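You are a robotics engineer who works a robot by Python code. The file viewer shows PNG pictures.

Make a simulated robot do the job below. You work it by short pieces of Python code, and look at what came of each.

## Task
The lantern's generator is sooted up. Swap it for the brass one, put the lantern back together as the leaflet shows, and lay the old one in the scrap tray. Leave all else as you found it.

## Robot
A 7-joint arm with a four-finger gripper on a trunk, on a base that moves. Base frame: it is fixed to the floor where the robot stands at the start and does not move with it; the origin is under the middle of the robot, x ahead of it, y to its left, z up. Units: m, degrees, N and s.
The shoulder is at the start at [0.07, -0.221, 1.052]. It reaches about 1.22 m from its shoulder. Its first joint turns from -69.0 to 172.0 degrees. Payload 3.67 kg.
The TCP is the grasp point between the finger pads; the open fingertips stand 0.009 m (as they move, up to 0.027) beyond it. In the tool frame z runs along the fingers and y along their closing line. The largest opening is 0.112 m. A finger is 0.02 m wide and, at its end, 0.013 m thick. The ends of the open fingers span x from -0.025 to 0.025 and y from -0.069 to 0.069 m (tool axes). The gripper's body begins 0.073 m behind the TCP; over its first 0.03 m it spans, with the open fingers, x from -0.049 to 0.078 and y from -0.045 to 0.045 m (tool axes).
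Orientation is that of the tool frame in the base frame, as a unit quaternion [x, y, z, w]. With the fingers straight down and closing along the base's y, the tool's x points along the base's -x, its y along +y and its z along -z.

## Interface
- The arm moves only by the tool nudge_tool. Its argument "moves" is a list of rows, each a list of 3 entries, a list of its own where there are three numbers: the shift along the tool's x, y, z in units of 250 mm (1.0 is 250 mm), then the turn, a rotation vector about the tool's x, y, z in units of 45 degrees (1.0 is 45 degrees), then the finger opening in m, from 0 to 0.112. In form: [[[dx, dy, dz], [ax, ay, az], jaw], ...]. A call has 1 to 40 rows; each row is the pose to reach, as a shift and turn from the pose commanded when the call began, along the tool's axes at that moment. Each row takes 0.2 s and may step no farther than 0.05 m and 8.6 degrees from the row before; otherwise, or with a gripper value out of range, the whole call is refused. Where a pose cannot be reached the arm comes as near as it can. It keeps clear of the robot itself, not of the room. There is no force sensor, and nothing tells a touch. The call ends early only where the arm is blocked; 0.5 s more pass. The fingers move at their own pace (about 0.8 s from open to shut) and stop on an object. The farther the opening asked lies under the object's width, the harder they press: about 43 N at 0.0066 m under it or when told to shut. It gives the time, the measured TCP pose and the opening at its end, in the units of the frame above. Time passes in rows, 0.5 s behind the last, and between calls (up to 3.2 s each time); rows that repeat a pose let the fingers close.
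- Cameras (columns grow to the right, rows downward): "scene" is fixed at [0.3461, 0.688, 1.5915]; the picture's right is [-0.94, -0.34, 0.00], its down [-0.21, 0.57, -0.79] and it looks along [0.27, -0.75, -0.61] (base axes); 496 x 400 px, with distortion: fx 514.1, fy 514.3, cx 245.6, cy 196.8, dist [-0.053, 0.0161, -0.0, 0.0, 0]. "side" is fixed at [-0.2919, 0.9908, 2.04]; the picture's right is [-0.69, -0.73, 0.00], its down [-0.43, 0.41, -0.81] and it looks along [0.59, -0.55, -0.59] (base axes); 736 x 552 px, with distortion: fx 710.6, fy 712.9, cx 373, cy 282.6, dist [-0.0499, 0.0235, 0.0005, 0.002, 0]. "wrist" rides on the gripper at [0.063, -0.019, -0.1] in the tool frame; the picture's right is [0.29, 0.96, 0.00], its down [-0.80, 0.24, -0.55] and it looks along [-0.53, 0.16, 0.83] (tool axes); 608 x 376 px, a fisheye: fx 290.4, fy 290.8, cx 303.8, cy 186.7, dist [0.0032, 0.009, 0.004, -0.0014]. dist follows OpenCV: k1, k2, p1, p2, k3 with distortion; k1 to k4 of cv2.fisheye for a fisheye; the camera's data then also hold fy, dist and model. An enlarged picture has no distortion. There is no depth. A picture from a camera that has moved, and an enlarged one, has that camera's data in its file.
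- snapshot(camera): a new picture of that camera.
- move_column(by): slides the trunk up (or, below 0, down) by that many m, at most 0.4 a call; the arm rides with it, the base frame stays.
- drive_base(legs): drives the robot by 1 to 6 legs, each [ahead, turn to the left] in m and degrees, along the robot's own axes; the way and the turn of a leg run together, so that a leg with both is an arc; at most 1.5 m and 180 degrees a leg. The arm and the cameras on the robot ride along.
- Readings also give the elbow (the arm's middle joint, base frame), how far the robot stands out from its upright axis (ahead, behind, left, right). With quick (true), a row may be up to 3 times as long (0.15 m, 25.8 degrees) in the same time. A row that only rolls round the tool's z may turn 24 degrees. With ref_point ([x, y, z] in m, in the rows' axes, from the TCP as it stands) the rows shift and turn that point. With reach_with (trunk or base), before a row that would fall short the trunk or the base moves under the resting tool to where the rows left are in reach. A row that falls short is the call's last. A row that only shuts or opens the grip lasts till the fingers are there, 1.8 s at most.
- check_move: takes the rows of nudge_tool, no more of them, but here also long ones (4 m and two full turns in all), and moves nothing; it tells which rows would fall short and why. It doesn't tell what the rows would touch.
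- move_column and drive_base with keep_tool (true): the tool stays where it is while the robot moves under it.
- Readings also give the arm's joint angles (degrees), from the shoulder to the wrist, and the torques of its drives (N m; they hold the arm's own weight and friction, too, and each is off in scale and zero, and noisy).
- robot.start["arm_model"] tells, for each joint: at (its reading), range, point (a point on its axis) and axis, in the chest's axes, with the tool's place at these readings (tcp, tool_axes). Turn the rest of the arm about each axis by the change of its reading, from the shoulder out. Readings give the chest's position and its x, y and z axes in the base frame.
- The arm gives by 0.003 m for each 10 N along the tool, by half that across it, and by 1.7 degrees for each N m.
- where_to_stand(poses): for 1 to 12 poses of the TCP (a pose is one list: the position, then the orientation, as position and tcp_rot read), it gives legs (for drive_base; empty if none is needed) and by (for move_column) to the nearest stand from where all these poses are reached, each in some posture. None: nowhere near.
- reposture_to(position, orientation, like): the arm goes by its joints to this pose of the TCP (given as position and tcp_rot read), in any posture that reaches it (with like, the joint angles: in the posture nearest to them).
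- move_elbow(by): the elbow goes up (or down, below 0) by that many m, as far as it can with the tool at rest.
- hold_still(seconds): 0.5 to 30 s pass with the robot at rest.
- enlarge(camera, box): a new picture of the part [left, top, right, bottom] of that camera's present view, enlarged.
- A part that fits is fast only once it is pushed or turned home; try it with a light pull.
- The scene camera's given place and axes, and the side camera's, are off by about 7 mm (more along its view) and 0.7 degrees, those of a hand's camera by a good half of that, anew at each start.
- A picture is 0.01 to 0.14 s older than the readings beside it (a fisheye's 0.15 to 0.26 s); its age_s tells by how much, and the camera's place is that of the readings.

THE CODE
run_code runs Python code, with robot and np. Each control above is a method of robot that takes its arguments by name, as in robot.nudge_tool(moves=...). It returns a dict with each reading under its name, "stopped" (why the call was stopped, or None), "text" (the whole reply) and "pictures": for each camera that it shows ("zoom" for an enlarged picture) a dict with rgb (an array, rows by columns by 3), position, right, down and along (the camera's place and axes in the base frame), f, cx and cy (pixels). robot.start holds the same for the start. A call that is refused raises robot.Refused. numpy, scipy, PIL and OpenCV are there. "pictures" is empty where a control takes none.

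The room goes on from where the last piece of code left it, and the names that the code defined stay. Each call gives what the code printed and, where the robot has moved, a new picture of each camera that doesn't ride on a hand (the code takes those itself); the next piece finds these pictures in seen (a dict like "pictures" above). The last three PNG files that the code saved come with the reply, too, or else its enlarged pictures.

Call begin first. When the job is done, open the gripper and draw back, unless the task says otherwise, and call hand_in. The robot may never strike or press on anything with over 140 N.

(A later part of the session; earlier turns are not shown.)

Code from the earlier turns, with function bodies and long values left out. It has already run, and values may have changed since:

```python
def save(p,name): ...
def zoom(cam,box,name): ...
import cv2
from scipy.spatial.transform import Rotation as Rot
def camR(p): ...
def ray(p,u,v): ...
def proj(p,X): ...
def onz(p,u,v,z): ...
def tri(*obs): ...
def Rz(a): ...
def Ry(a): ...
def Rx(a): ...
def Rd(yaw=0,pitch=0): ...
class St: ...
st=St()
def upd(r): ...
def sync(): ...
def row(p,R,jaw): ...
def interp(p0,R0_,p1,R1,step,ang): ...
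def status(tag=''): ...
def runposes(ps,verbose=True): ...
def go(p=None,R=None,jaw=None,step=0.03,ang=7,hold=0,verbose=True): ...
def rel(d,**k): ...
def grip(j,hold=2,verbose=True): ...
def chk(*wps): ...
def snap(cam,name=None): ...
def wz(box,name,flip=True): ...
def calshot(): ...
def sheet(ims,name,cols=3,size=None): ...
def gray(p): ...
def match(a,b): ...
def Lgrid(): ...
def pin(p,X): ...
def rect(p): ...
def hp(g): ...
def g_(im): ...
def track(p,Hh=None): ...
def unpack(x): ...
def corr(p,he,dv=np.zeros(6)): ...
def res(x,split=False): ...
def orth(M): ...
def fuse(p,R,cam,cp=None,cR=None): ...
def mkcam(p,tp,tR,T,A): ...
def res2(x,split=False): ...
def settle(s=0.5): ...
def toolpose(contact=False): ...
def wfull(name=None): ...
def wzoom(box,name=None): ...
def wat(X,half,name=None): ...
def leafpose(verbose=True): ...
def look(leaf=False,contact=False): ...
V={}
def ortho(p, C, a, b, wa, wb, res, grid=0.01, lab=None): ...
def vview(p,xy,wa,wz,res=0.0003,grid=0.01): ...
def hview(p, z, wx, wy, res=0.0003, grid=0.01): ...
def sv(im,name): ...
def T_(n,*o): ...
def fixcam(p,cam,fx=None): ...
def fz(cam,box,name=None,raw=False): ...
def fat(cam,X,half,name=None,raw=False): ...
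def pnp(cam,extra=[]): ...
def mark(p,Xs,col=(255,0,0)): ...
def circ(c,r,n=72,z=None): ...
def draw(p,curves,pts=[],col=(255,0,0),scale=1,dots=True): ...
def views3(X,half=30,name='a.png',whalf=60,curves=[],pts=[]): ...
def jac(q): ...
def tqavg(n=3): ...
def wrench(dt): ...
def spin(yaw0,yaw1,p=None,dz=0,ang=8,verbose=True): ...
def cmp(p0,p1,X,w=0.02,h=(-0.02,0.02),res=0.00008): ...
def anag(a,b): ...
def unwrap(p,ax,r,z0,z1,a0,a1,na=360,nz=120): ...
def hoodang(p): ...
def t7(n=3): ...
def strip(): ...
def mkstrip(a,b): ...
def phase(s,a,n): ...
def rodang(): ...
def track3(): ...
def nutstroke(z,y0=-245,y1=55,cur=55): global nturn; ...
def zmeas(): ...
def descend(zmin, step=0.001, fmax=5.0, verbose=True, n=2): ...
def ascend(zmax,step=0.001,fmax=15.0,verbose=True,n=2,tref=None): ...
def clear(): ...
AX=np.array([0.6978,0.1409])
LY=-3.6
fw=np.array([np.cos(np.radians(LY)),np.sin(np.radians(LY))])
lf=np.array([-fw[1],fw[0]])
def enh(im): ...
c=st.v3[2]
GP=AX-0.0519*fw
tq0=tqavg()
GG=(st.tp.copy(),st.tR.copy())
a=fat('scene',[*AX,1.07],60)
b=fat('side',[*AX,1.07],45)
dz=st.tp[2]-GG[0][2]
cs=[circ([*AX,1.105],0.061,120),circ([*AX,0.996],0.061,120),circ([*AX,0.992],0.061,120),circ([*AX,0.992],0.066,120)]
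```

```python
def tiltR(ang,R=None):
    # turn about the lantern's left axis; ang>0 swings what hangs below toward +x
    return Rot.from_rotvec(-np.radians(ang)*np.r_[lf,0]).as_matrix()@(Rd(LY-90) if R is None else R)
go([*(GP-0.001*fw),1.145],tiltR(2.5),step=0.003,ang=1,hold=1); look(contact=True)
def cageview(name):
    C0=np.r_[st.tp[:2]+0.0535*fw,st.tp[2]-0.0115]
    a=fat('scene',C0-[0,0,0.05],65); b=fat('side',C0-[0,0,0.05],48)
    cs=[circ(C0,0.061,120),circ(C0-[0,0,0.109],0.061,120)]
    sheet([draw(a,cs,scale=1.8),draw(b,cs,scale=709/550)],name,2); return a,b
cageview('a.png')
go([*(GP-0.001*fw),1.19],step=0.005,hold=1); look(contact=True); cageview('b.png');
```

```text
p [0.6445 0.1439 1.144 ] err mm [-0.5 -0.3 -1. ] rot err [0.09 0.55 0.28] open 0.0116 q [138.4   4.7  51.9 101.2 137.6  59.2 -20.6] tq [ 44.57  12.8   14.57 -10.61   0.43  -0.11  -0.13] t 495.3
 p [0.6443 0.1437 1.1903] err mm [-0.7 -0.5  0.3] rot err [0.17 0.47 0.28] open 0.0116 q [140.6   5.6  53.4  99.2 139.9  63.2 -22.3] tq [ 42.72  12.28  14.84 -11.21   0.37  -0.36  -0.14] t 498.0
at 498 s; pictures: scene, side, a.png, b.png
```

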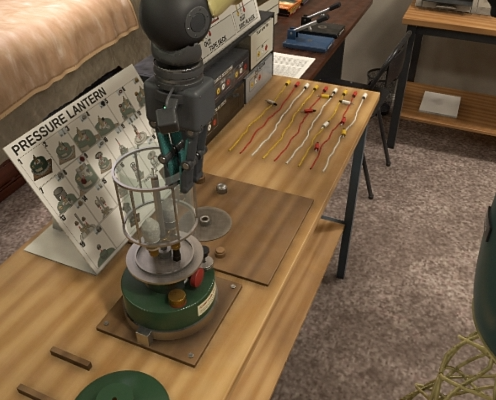

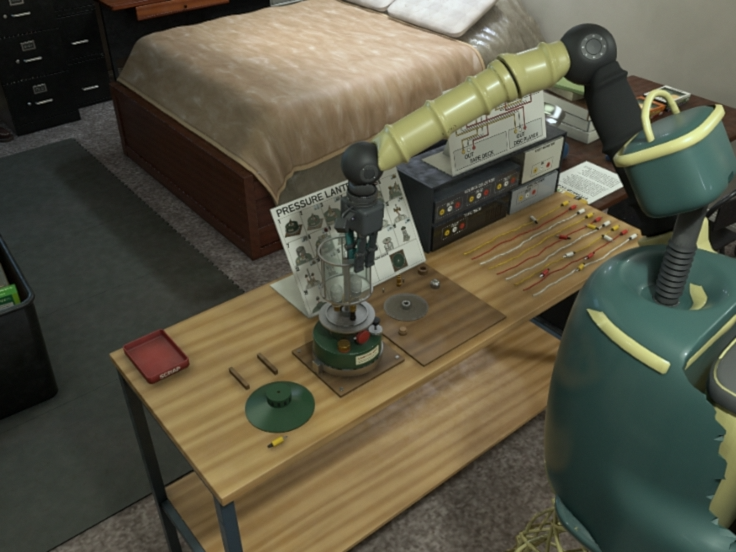

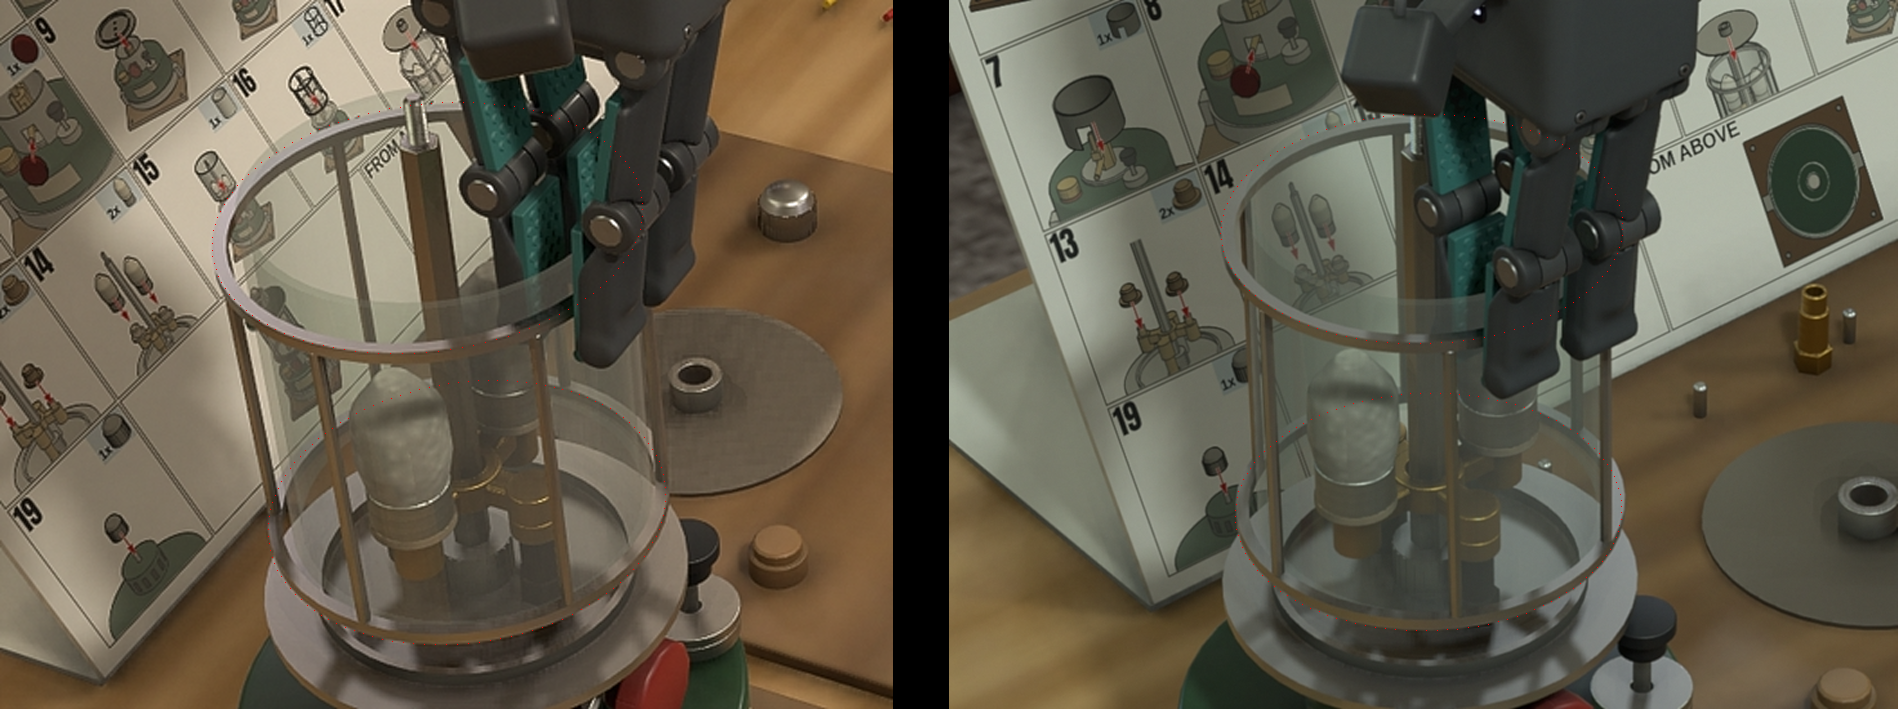

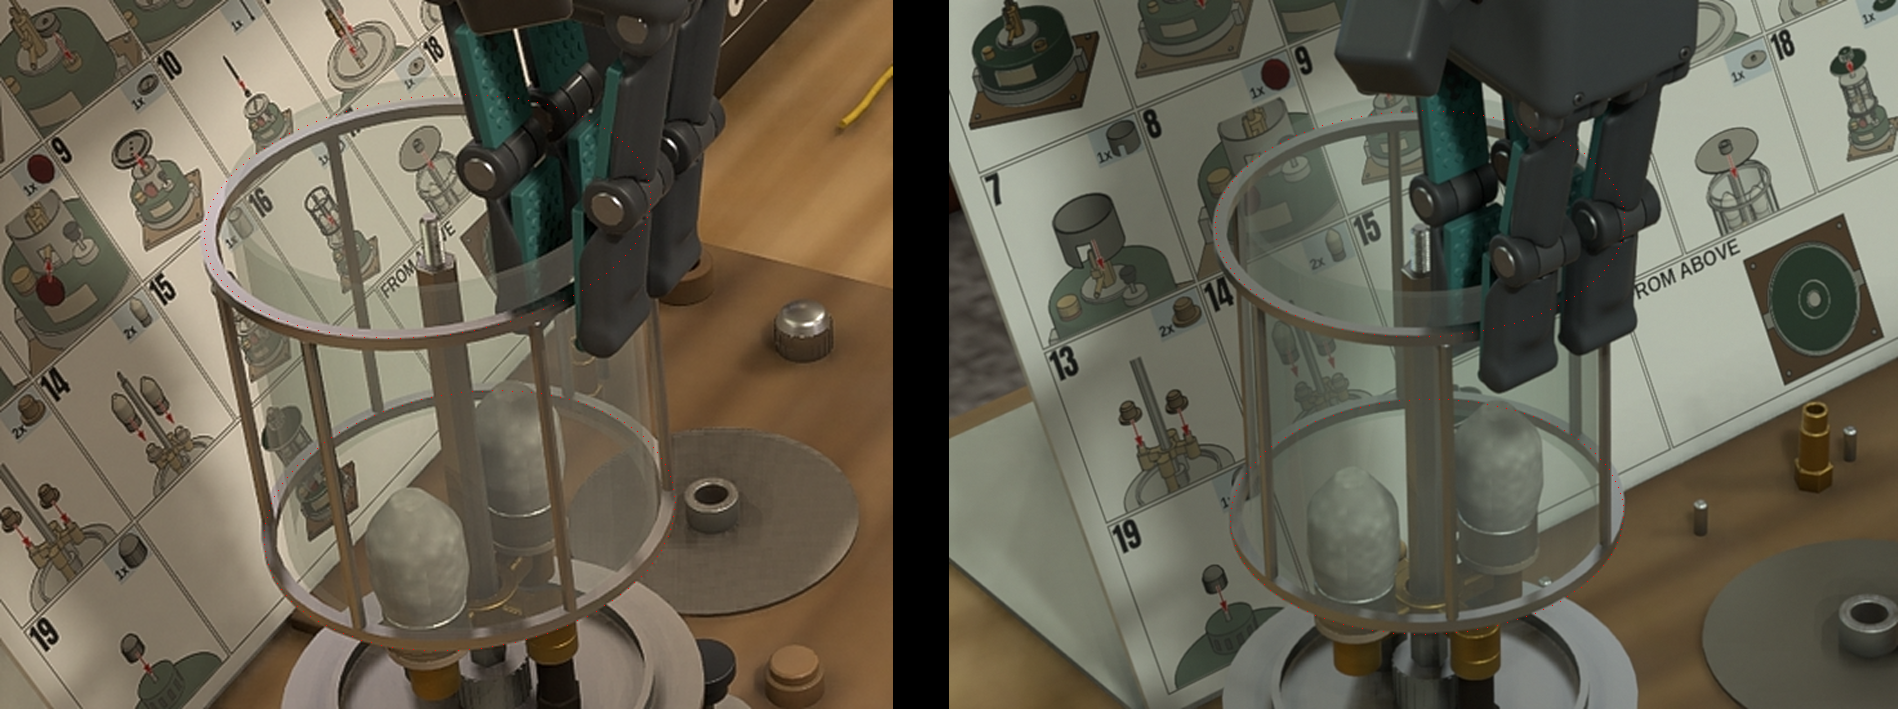

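```python
go([*(GP-0.001*fw),1.24],step=0.006,verbose=False); go([*(GP-0.001*fw),1.33],step=0.012)
PCG=np.array([0.62,-0.193]); TCG=PCG-0.0535*fw
go([*TCG,1.33],step=0.02,verbose=False); go([*TCG,1.04],step=0.02,verbose=False); go([*TCG,1.002],step=0.006,hold=1)
look(); cageview('a.png')
descend(0.985,fmax=7)
cageview('b.png');
```

```text
p [0.6451 0.1437 1.33  ] err mm [ 0.1 -0.5  0. ] rot err [0.17 0.47 0.28] open 0.0116 q [145.7   7.1  57.9  90.3 145.2  76.5 -26.7] tq [ 41.46  12.4   13.64 -13.42   0.35  -0.41  -0.18] t 502.8
 p [ 0.567  -0.1909  1.0001] err mm [ 0.4 -1.3 -1.9] rot err [0.25 0.55 0.2 ] open 0.0116 q [133.8  44.   40.  130.1 102.9  58.8 -17.1] tq [38.21 -7.5  17.81 -3.51  0.38 -0.43 -0.11] t 512.2
no contact 1001.0:z1000.4 F0.5 | 1000.0:z999.2 F-0.1 | 999.0:z998.5 F1.0 | 998.0:z997.3 F-0.1 | 997.0:z997.2 F-1.1 | 996.0:z995.2 F-1.1 | 995.0:z994.2 F-0.4 | 994.0:z992.0 F0.6 | 993.0:z993.6 F-0.6 | 992.0:z990.1 F0.0 | 991.0:z991.2 F-0.9 | 990.0:z988.9 F-0.7 | 989.0:z988.9 F-0.5 | 988.0:z988.3 F0.2 | 987.0:z987.9 F2.2 | 986.0:z987.9 F3.4 | 985.0:z987.9 F6.2 [ 0.5674 -0.1905  0.9863]
at 530 s; pictures: scene, side, a.png, b.png
```

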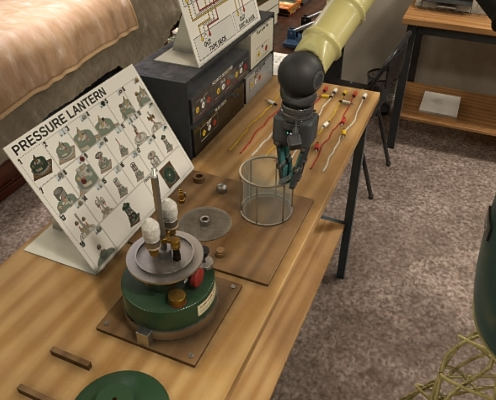

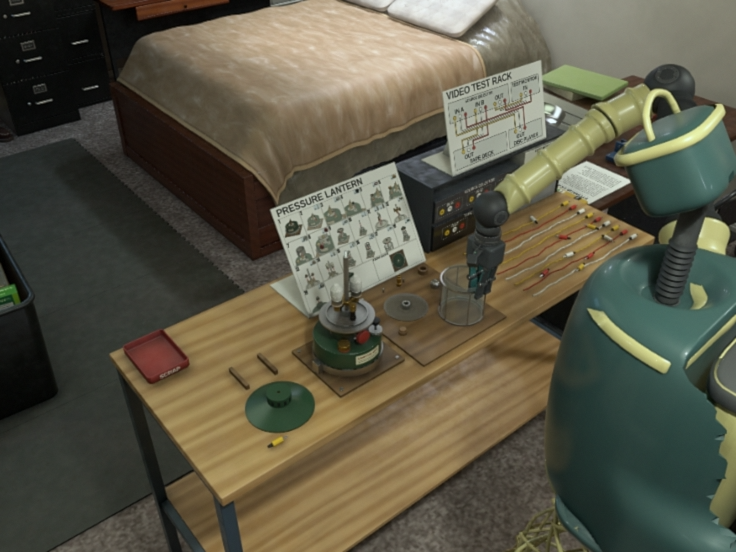

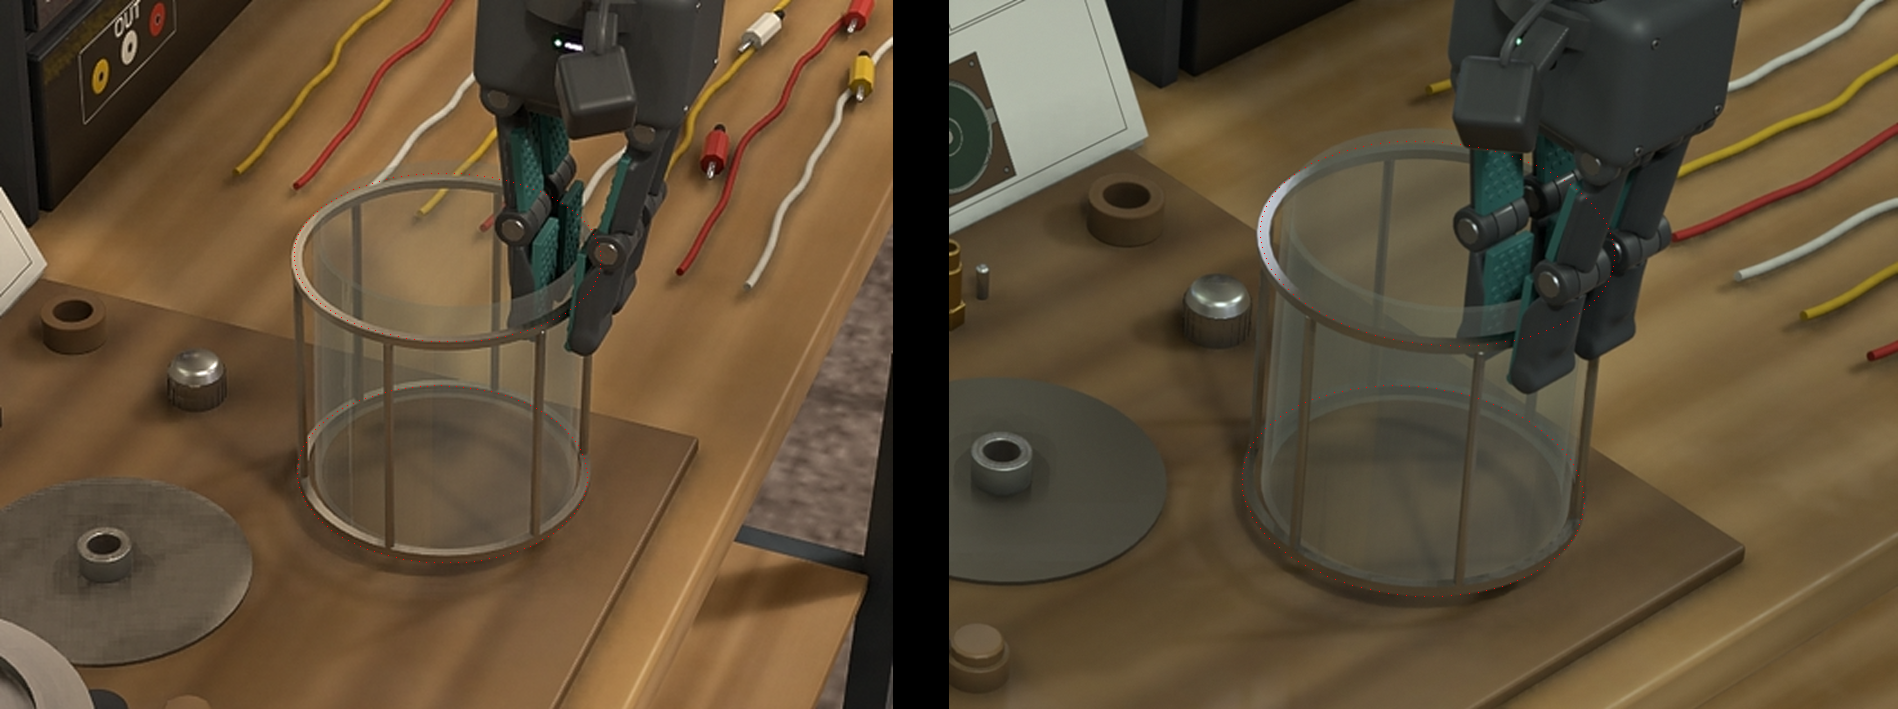

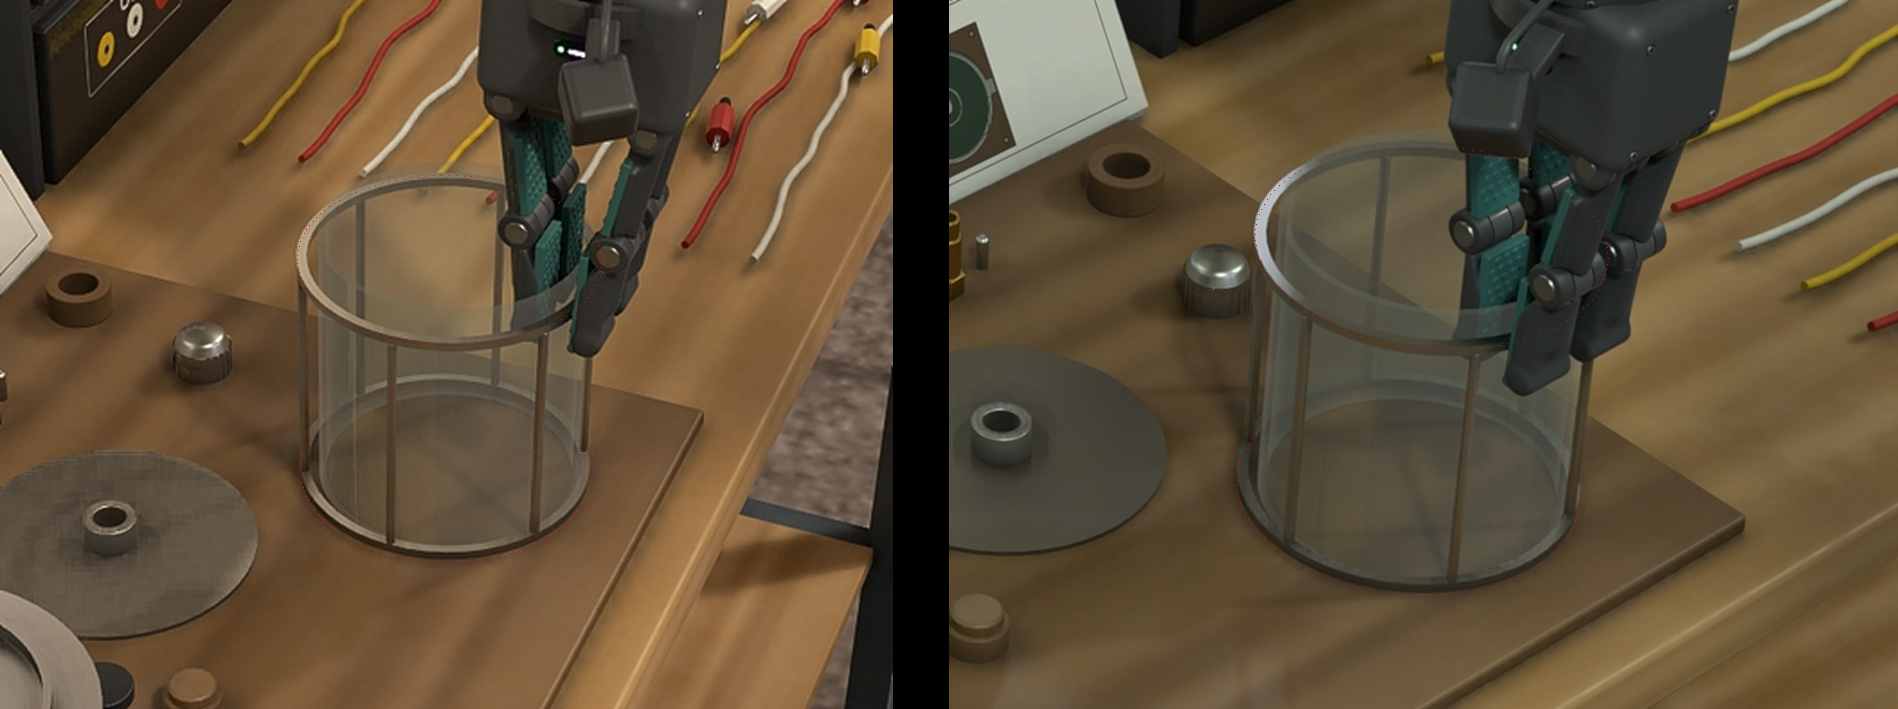

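```python
go([*TCG,0.9868],step=0.002,verbose=False); grip(0.016,hold=1,verbose=False); grip(0.030,hold=2,verbose=False)
look(); V['cg_park']=wzoom([150,0,450,280]); V['cg_park_s']=fat('scene',[*PCG,0.93],50); V['cg_park_d']=fat('side',[*PCG,0.93],40)
go([*TCG,1.04],step=0.008,verbose=False); go([*TCG,1.15],step=0.03,verbose=False)
go([0.52,-0.02,1.17],Rd(LY,30),jaw=0.08,step=0.03,verbose=False)
go([0.53,0.165,1.05],Rd(LY,50),step=0.025,hold=1); look(True)
V['b1']=wat([*AX,1.04],65,'b.png'); print(V['b1']['position'])
sv(ortho(V['b1'],[*AX,0],np.r_[-lf,0],[0,0,1],(-0.06,0.06),(0.98,1.11),0.00012,0.005),'a.png')
V['b1s']=fat('scene',[*AX,1.04],40); V['b1d']=fat('side',[*AX,1.04],30)
sheet([cv2.resize(V['b1s']['rgb'],(692,550)),V['b1d']['rgb']],'c.png',2)
```

```text
p [0.5304 0.1649 1.0502] err mm [ 0.4 -0.1  0.2] rot err [ 0.06  0.05 -0.04] open 0.0796 q [133.8  -6.1  60.5 129.8  68.1  74.2 -37. ] tq [34.4  15.5  13.15 -4.34 -0.15  0.84 -0.2 ] t 541.8
leaf 19 corr [-0.3638 -0.394   0.232 ] [ 0.0006 -0.0414 -0.0449] rms 0.057393513221311664
[0.414  0.1567 1.0729]
at 542 s; pictures: scene, side, b.png, a.png, c.png
```

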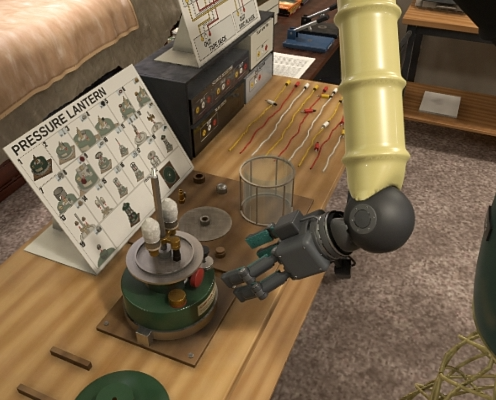

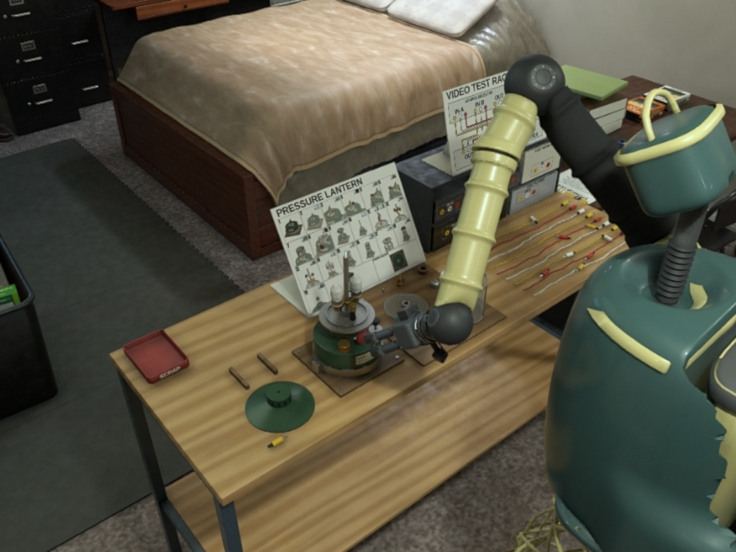

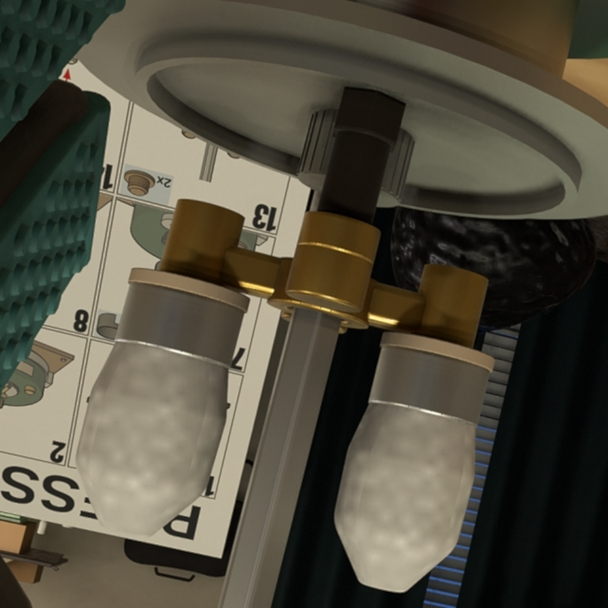

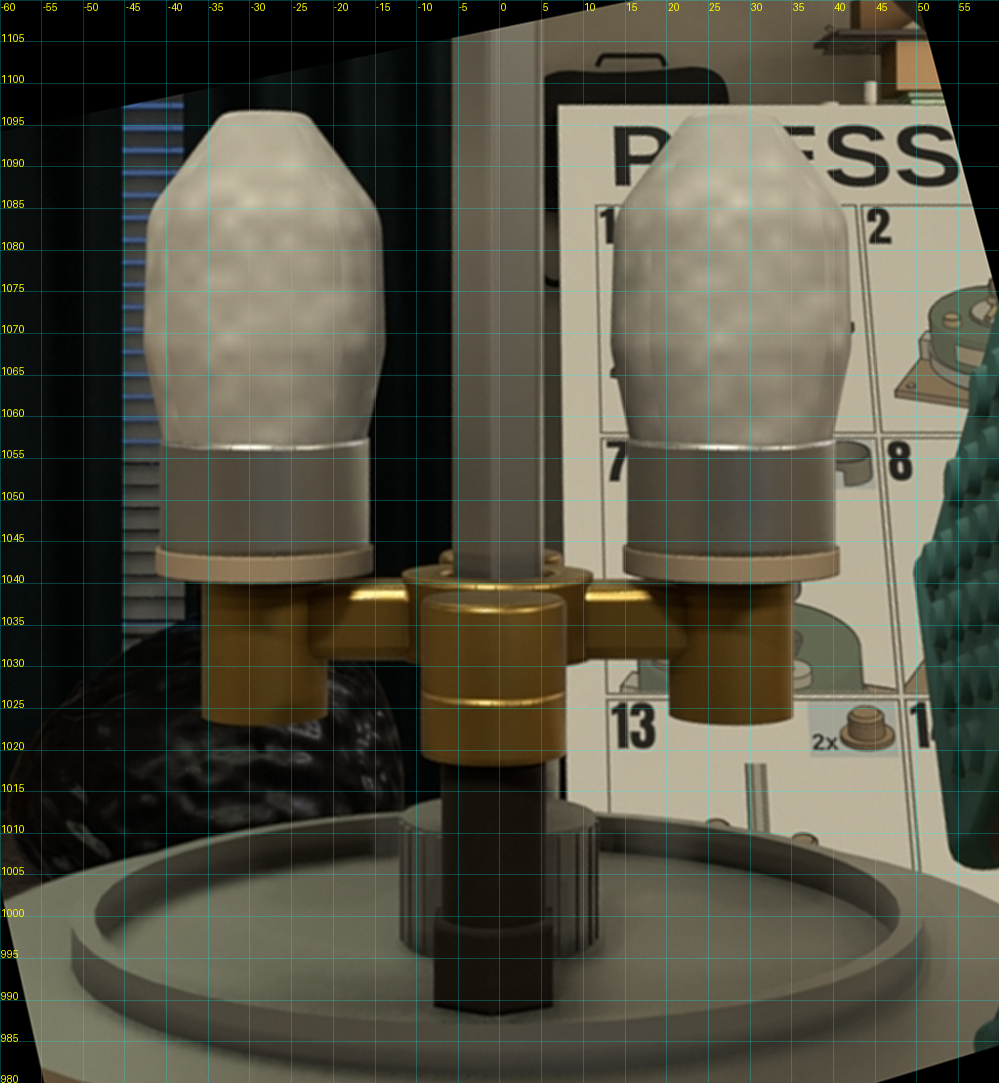

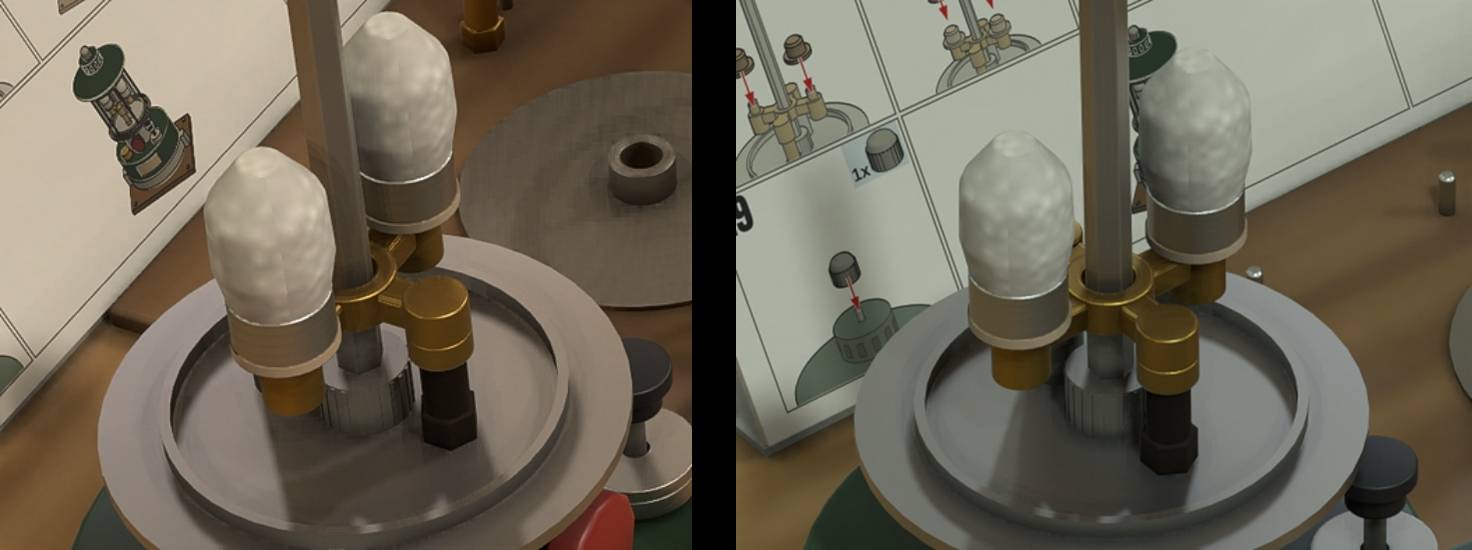

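```python
k=496/692
print(tri((V['b1s'],437*k,296*k),(V['b1d'],431,326),(V['in_top'],338,121)))
print(tri((V['b1d'],431,326),(V['in_top'],338,121)))
RM=Rd(LY+90,45); print(RM)
def tcp_for(X,R,t): return np.array(X)-R@np.array(t)
TM=tcp_for([*AX,1.0255],RM,[0.025,0,0.0225]); print(TM)
chk(([0.55,0.1,1.15],Rd(LY+30,45)),(TM-0.12*RM[:,2]+[0,0,0.02],RM),(TM,RM),(TM+[0,0,0.17],RM))
```

```text
(array([0.6734, 0.1428, 1.0403]), [0.0006, 0.0004, 0.0007])
(array([0.6737, 0.1429, 1.0398]), [0.0004, 0.0004])
[[-0.0444 -0.998   0.0444]
 [-0.7057  0.0628  0.7057]
 [-0.7071  0.     -0.7071]]
[0.6979 0.1427 1.0591]
every row is in reach
at 542 s; pictures: scene, side
```

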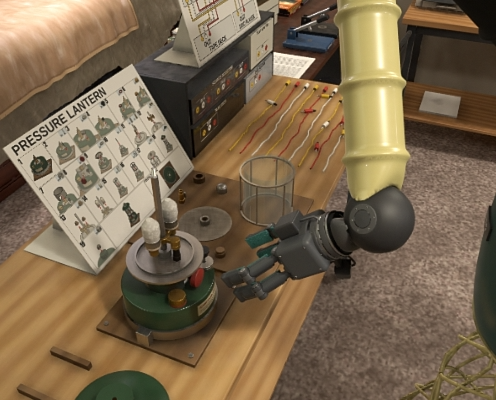

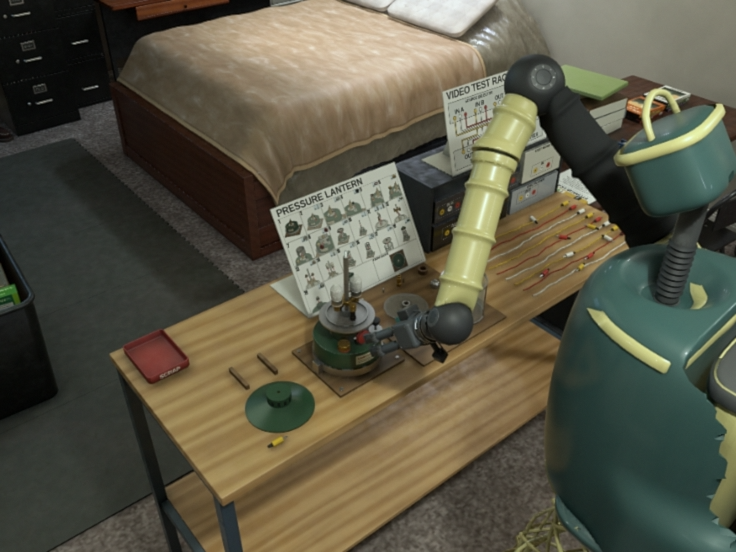

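```python
RM=Rd(LY+90,50); TM=tcp_for([*AX,1.0255],RM,[0.025,0,0.023]); print(TM)
go([0.53,0.1,1.17],Rd(20,50),step=0.03,verbose=False)
go([0.62,0.0,1.17],Rd(60,50),step=0.03,verbose=False)
go(TM-0.10*RM[:,2],RM,jaw=0.086,step=0.02,hold=1); print(st.r['elbow'])
look(); V['b2']=wat([*AX,1.03],70,'b.png'); print(V['b2']['position'])
sv(ortho(V['b2'],[*AX,0],np.r_[fw,0],[0,0,1],(-0.06,0.06),(0.98,1.11),0.00012,0.005),'a.png')
```

```text
[0.6977 0.1394 1.0594]
 p [0.6929 0.0627 1.1251] err mm [ 0.  -0.2  1.4] rot err [-0.12  0.28  0.33] open 0.0859 q [ 142.9   13.    24.6  111.    46.8  -33.1 -115.2] tq [42.43  3.37 11.93 -8.13  1.31 -0.85 -0.19] t 547.2
[0.4056, -0.3259, 1.5946]
[ 0.702  -0.053   1.1478]
at 548 s; pictures: scene, side, b.png, a.png
```

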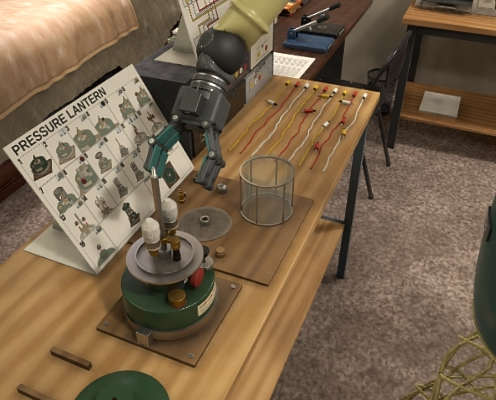

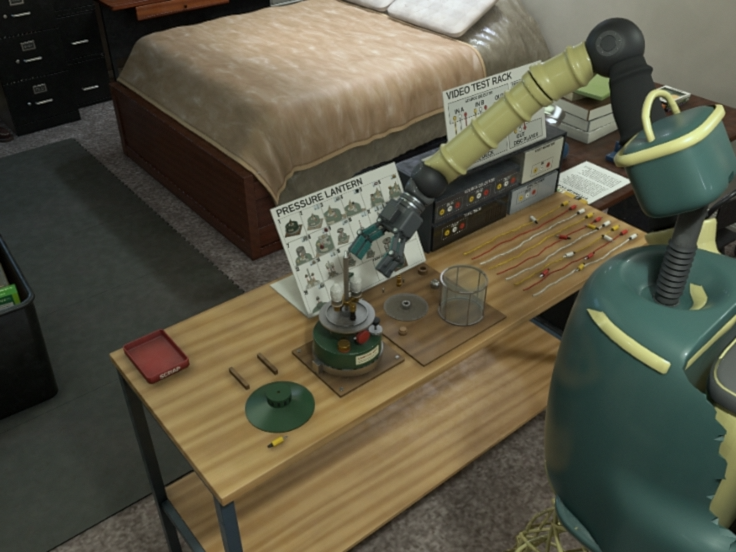

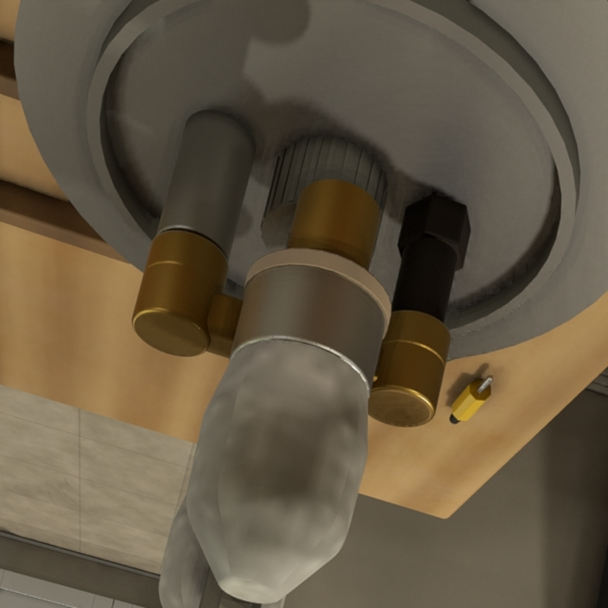

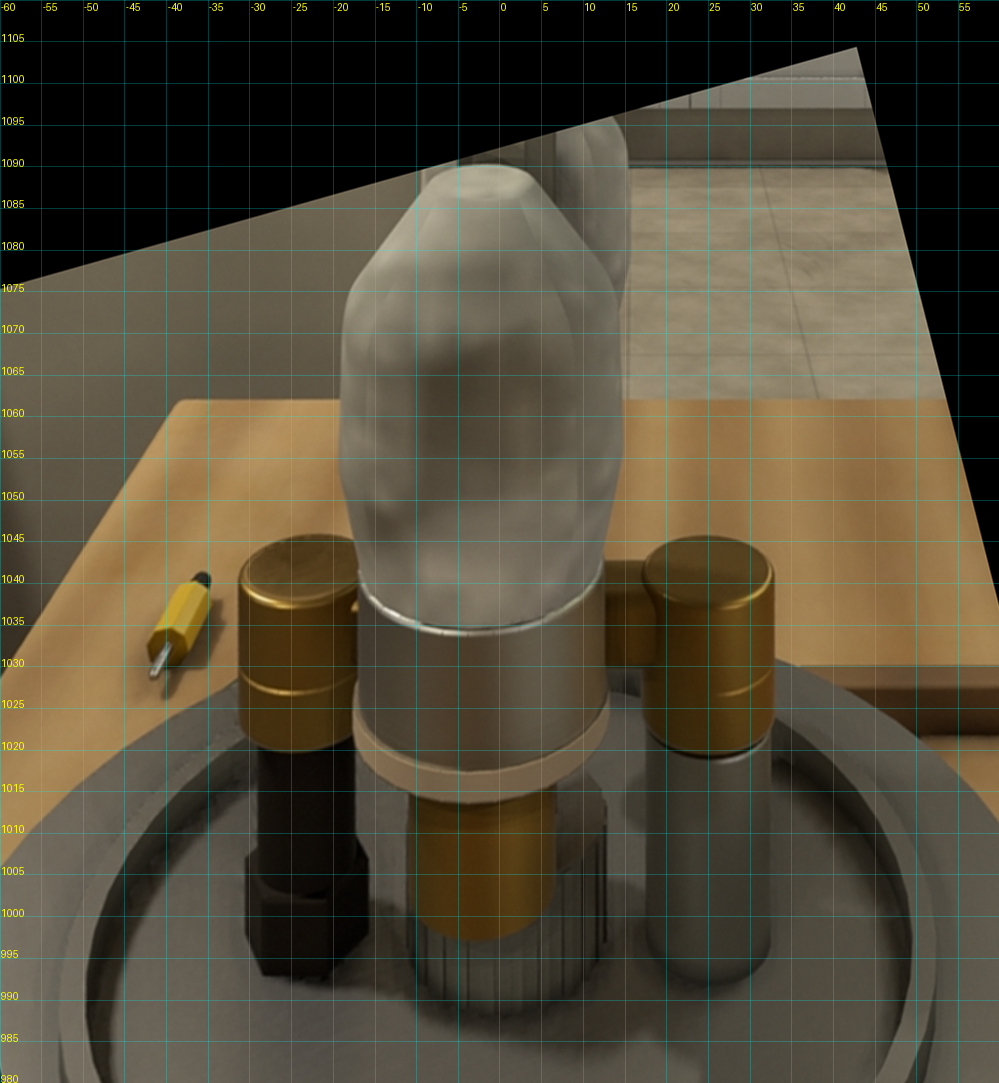

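```python
TM=tcp_for([*(AX+0.0003*fw),1.0268],RM,[0.025,0,0.025]); print(TM)
go(TM-0.04*RM[:,2],step=0.01,verbose=False); tq0=tqavg()
go(TM-0.015*RM[:,2],step=0.005,verbose=False); print(wrench(tqavg(2)-tq0))
go(TM,step=0.004,hold=1); print(wrench(tqavg(2)-tq0))
grip(0.072,hold=1); look(); print(st.tp)
views3([*AX,1.05],half=35,whalf=110,name='a.png')
V['m_pre']=st.v3
```

```text
[0.6979 0.1378 1.062 ]
[-1.8722 -1.152   0.9974  0.0527 -0.1381 -0.2265]
 p [0.6983 0.1373 1.063 ] err mm [ 0.4 -0.5  1. ] rot err [-0.12  0.28  0.33] open 0.0859 q [ 134.2    9.3   31.   108.1   50.8  -25.4 -118.7] tq [44.72  7.31 13.03 -7.3   0.96 -0.84 -0.2 ] t 554.5
[-1.9678 -1.7383  2.8087 -0.216  -0.145  -0.2123]
 p [0.6983 0.1377 1.0628] err mm [ 0.4 -0.1  0.8] rot err [-0.14 -0.23  0.27] open 0.0715 q [ 133.9    9.7   31.4  108.2   50.9  -24.7 -119.3] tq [45.26  7.11 13.01 -8.11  1.07 -0.92 -0.17] t 556.3
[0.6985 0.1376 1.0623]
at 557 s; pictures: scene, side, a.png
```

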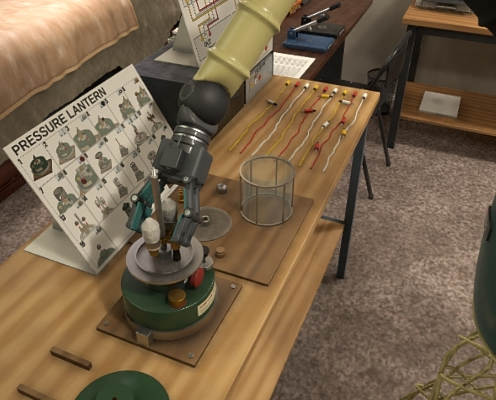

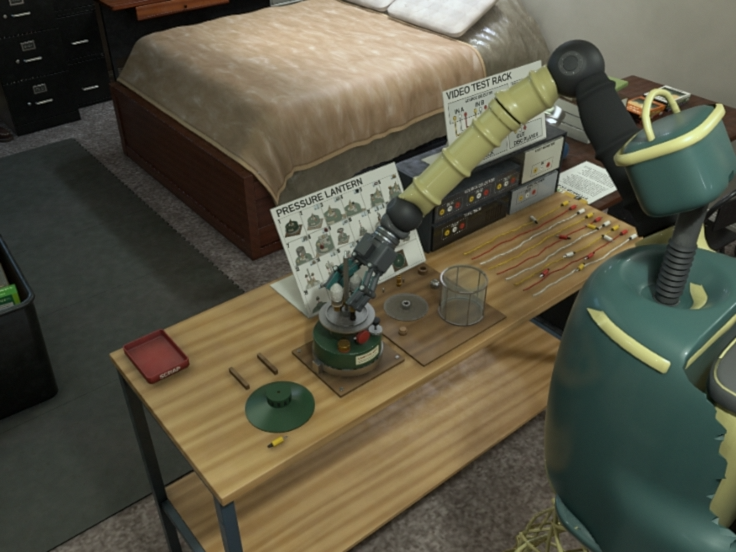

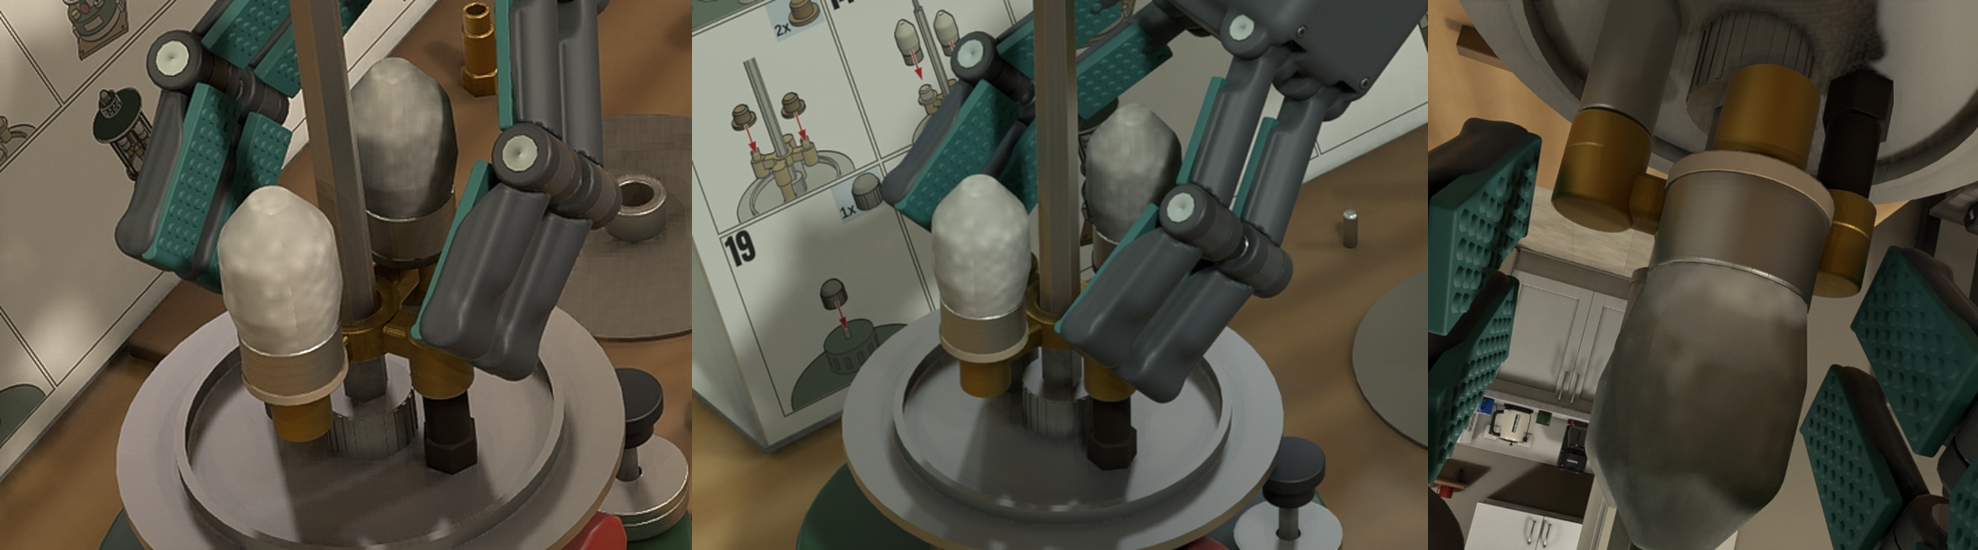

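```python
go(TM-[0,0,0.001],verbose=False); tq0=tqavg()
grip(0.065,hold=1,verbose=False); grip(0.0575,hold=2); print(wrench(tqavg(2)-tq0))
look(contact=True); print(st.tp,st.tR)
MG=(st.tp.copy(),st.tR.copy())
V['m_grip']=wzoom([150,20,430,300])
a=fat('scene',[*AX,1.03],25); b=fat('side',[*AX,1.03],20)
sheet([cv2.resize(a['rgb'],(692,550)),b['rgb']],'a.png',2)
c=V['m_grip']
sheet([ortho(c,[*(AX+s*0.031*fw),0],np.r_[-lf,0],[0,0,1],(-0.03,0.03),(1.005,1.065),0.0001,0.005) for s in (1,-1)],'b.png',2); save(c,'c.png')
```

```text
p [0.6975 0.1378 1.0621] err mm [-0.4 -0.   1.1] rot err [ 0.12 -0.06  0.09] open 0.0642 q [ 133.8    9.9   31.5  108.3   50.8  -24.7 -119.3] tq [44.23  5.09 12.13 -7.29  0.83 -0.94 -0.19] t 560.6
[ 0.1509 -0.1429 -1.2963 -0.0792  0.1348  0.1707]
[0.6976 0.1381 1.0622] [[-0.0379 -0.9981  0.0478]
 [-0.641   0.061   0.7651]
 [-0.7666 -0.0017 -0.6421]]
at 562 s; pictures: scene, side, a.png, b.png, c.png
```

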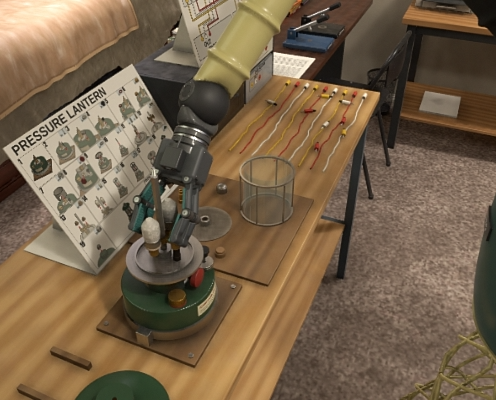

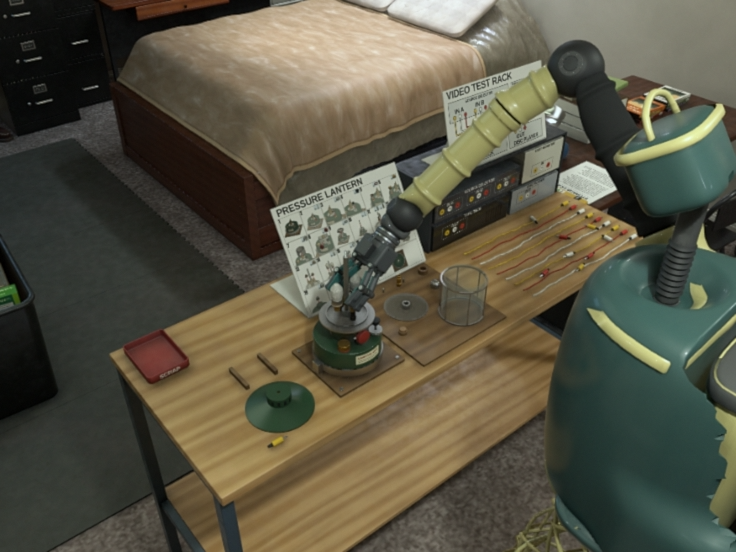

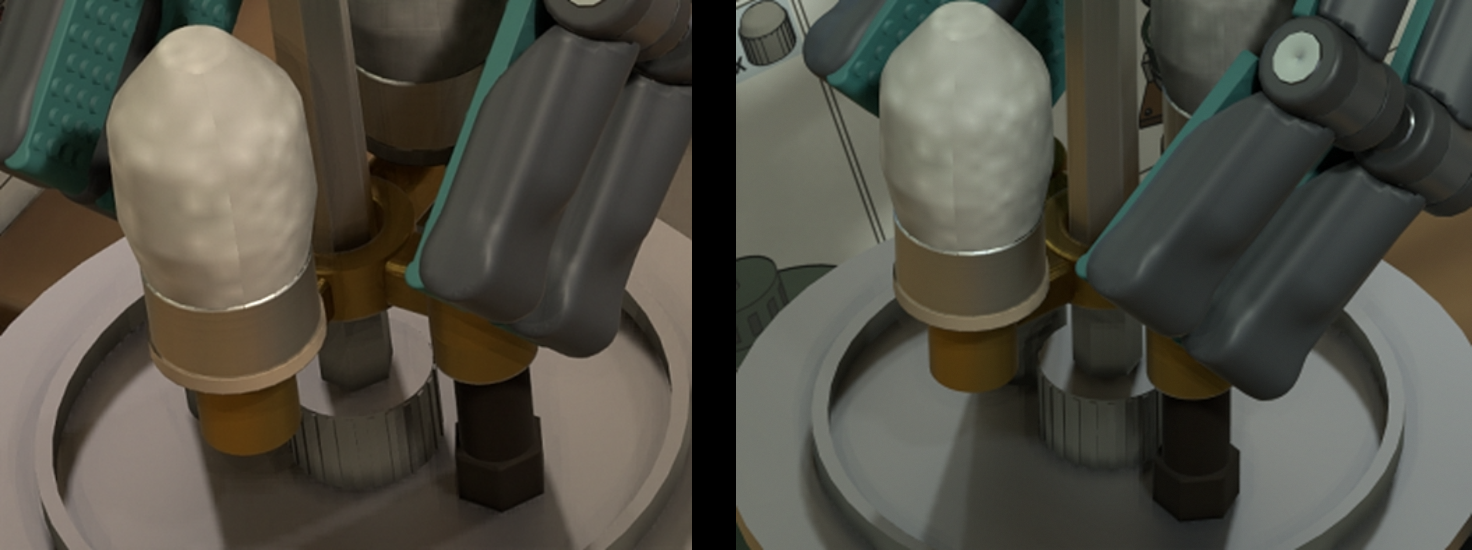

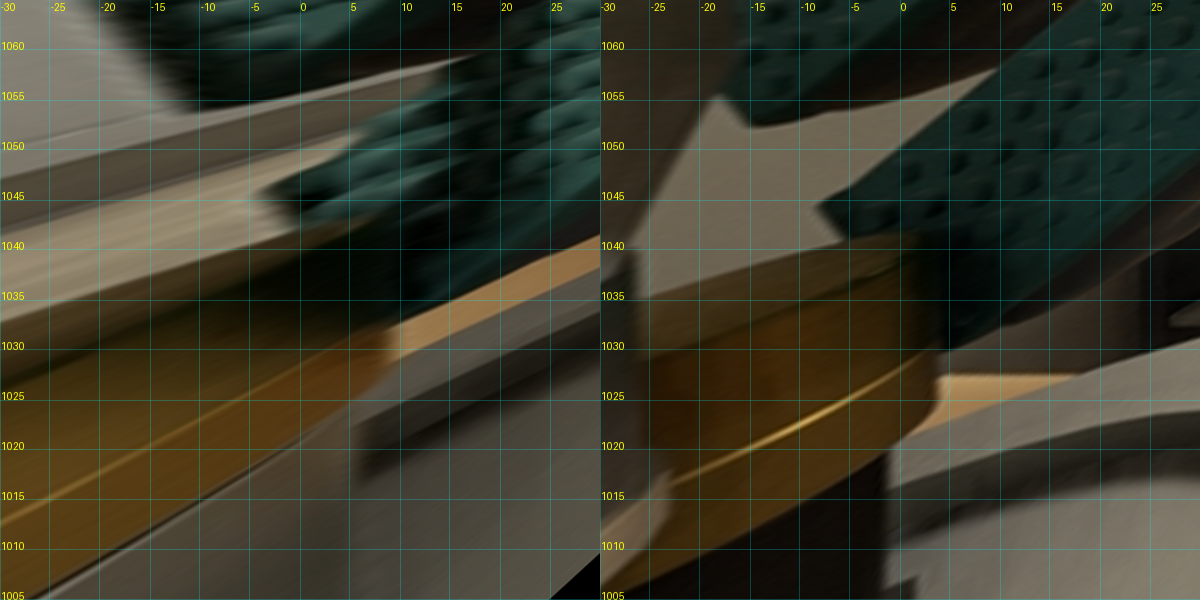

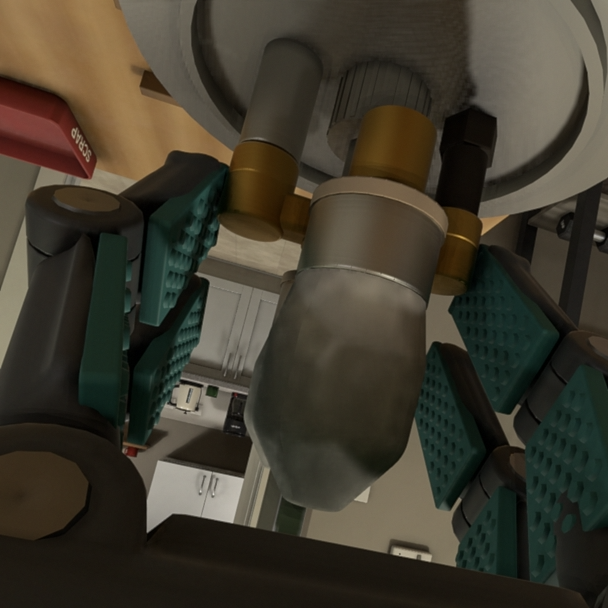

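```python
grip(0.072,hold=1,verbose=False)
TM=TM+0.003*RM[:,2]-[0,0,0.001]
go(TM,step=0.002,hold=1); tq0=tqavg()
grip(0.065,hold=1,verbose=False); grip(0.055,hold=2); print(wrench(tqavg(2)-tq0))
look(contact=True); print(st.tp,st.tR)
MG=(st.tp.copy(),st.tR.copy())
V['m_grip']=wzoom([150,20,430,300]); V['m_s']=fat('scene',[*AX,1.03],25); V['m_d']=fat('side',[*AX,1.03],20)
ascend(TM[2]+0.006,step=0.001,fmax=14,tref=tq0)
a=fat('scene',[*AX,1.03],25); b=fat('side',[*AX,1.03],20)
sheet([cv2.resize(a['rgb'],(692,550)),b['rgb']],'a.png',2)
sheet([V['m_grip']['rgb'],wzoom([150,20,430,300])['rgb']],'b.png',2)
```

```text
p [0.6989 0.1403 1.0597] err mm [0.8 0.2 0.6] rot err [ 0.12 -0.06  0.09] open 0.0719 q [ 133.5    9.7   31.7  108.1   50.9  -24.5 -119.3] tq [45.71  6.24 12.96 -7.5   1.06 -0.82 -0.23] t 563.6
 p [0.6985 0.1403 1.06  ] err mm [0.4 0.2 0.9] rot err [ 0.12 -0.06  0.09] open 0.0641 q [ 133.9    9.3   31.2  108.2   52.2  -25.  -120.3] tq [45.11  6.27 12.7  -7.93  1.06 -0.74 -0.21] t 567.0
[ 1.6485  0.3069 -1.2955 -0.0489  0.3596  0.3861]
[0.6982 0.14   1.0591] [[-0.0374 -0.9982  0.046 ]
 [-0.6407  0.0593  0.7655]
 [-0.7669 -0.0009 -0.6418]]
free 1060.1:z1060.4 F0.4 | 1061.1:z1061.4 F0.8 | 1062.1:z1063.2 F0.5 | 1063.1:z1063.3 F0.2 | 1064.1:z1064.2 F0.2 | 1065.1:z1065.2 F0.8 [0.6994 0.1398 1.0658]
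at 575 s; pictures: scene, side, a.png, b.png
```

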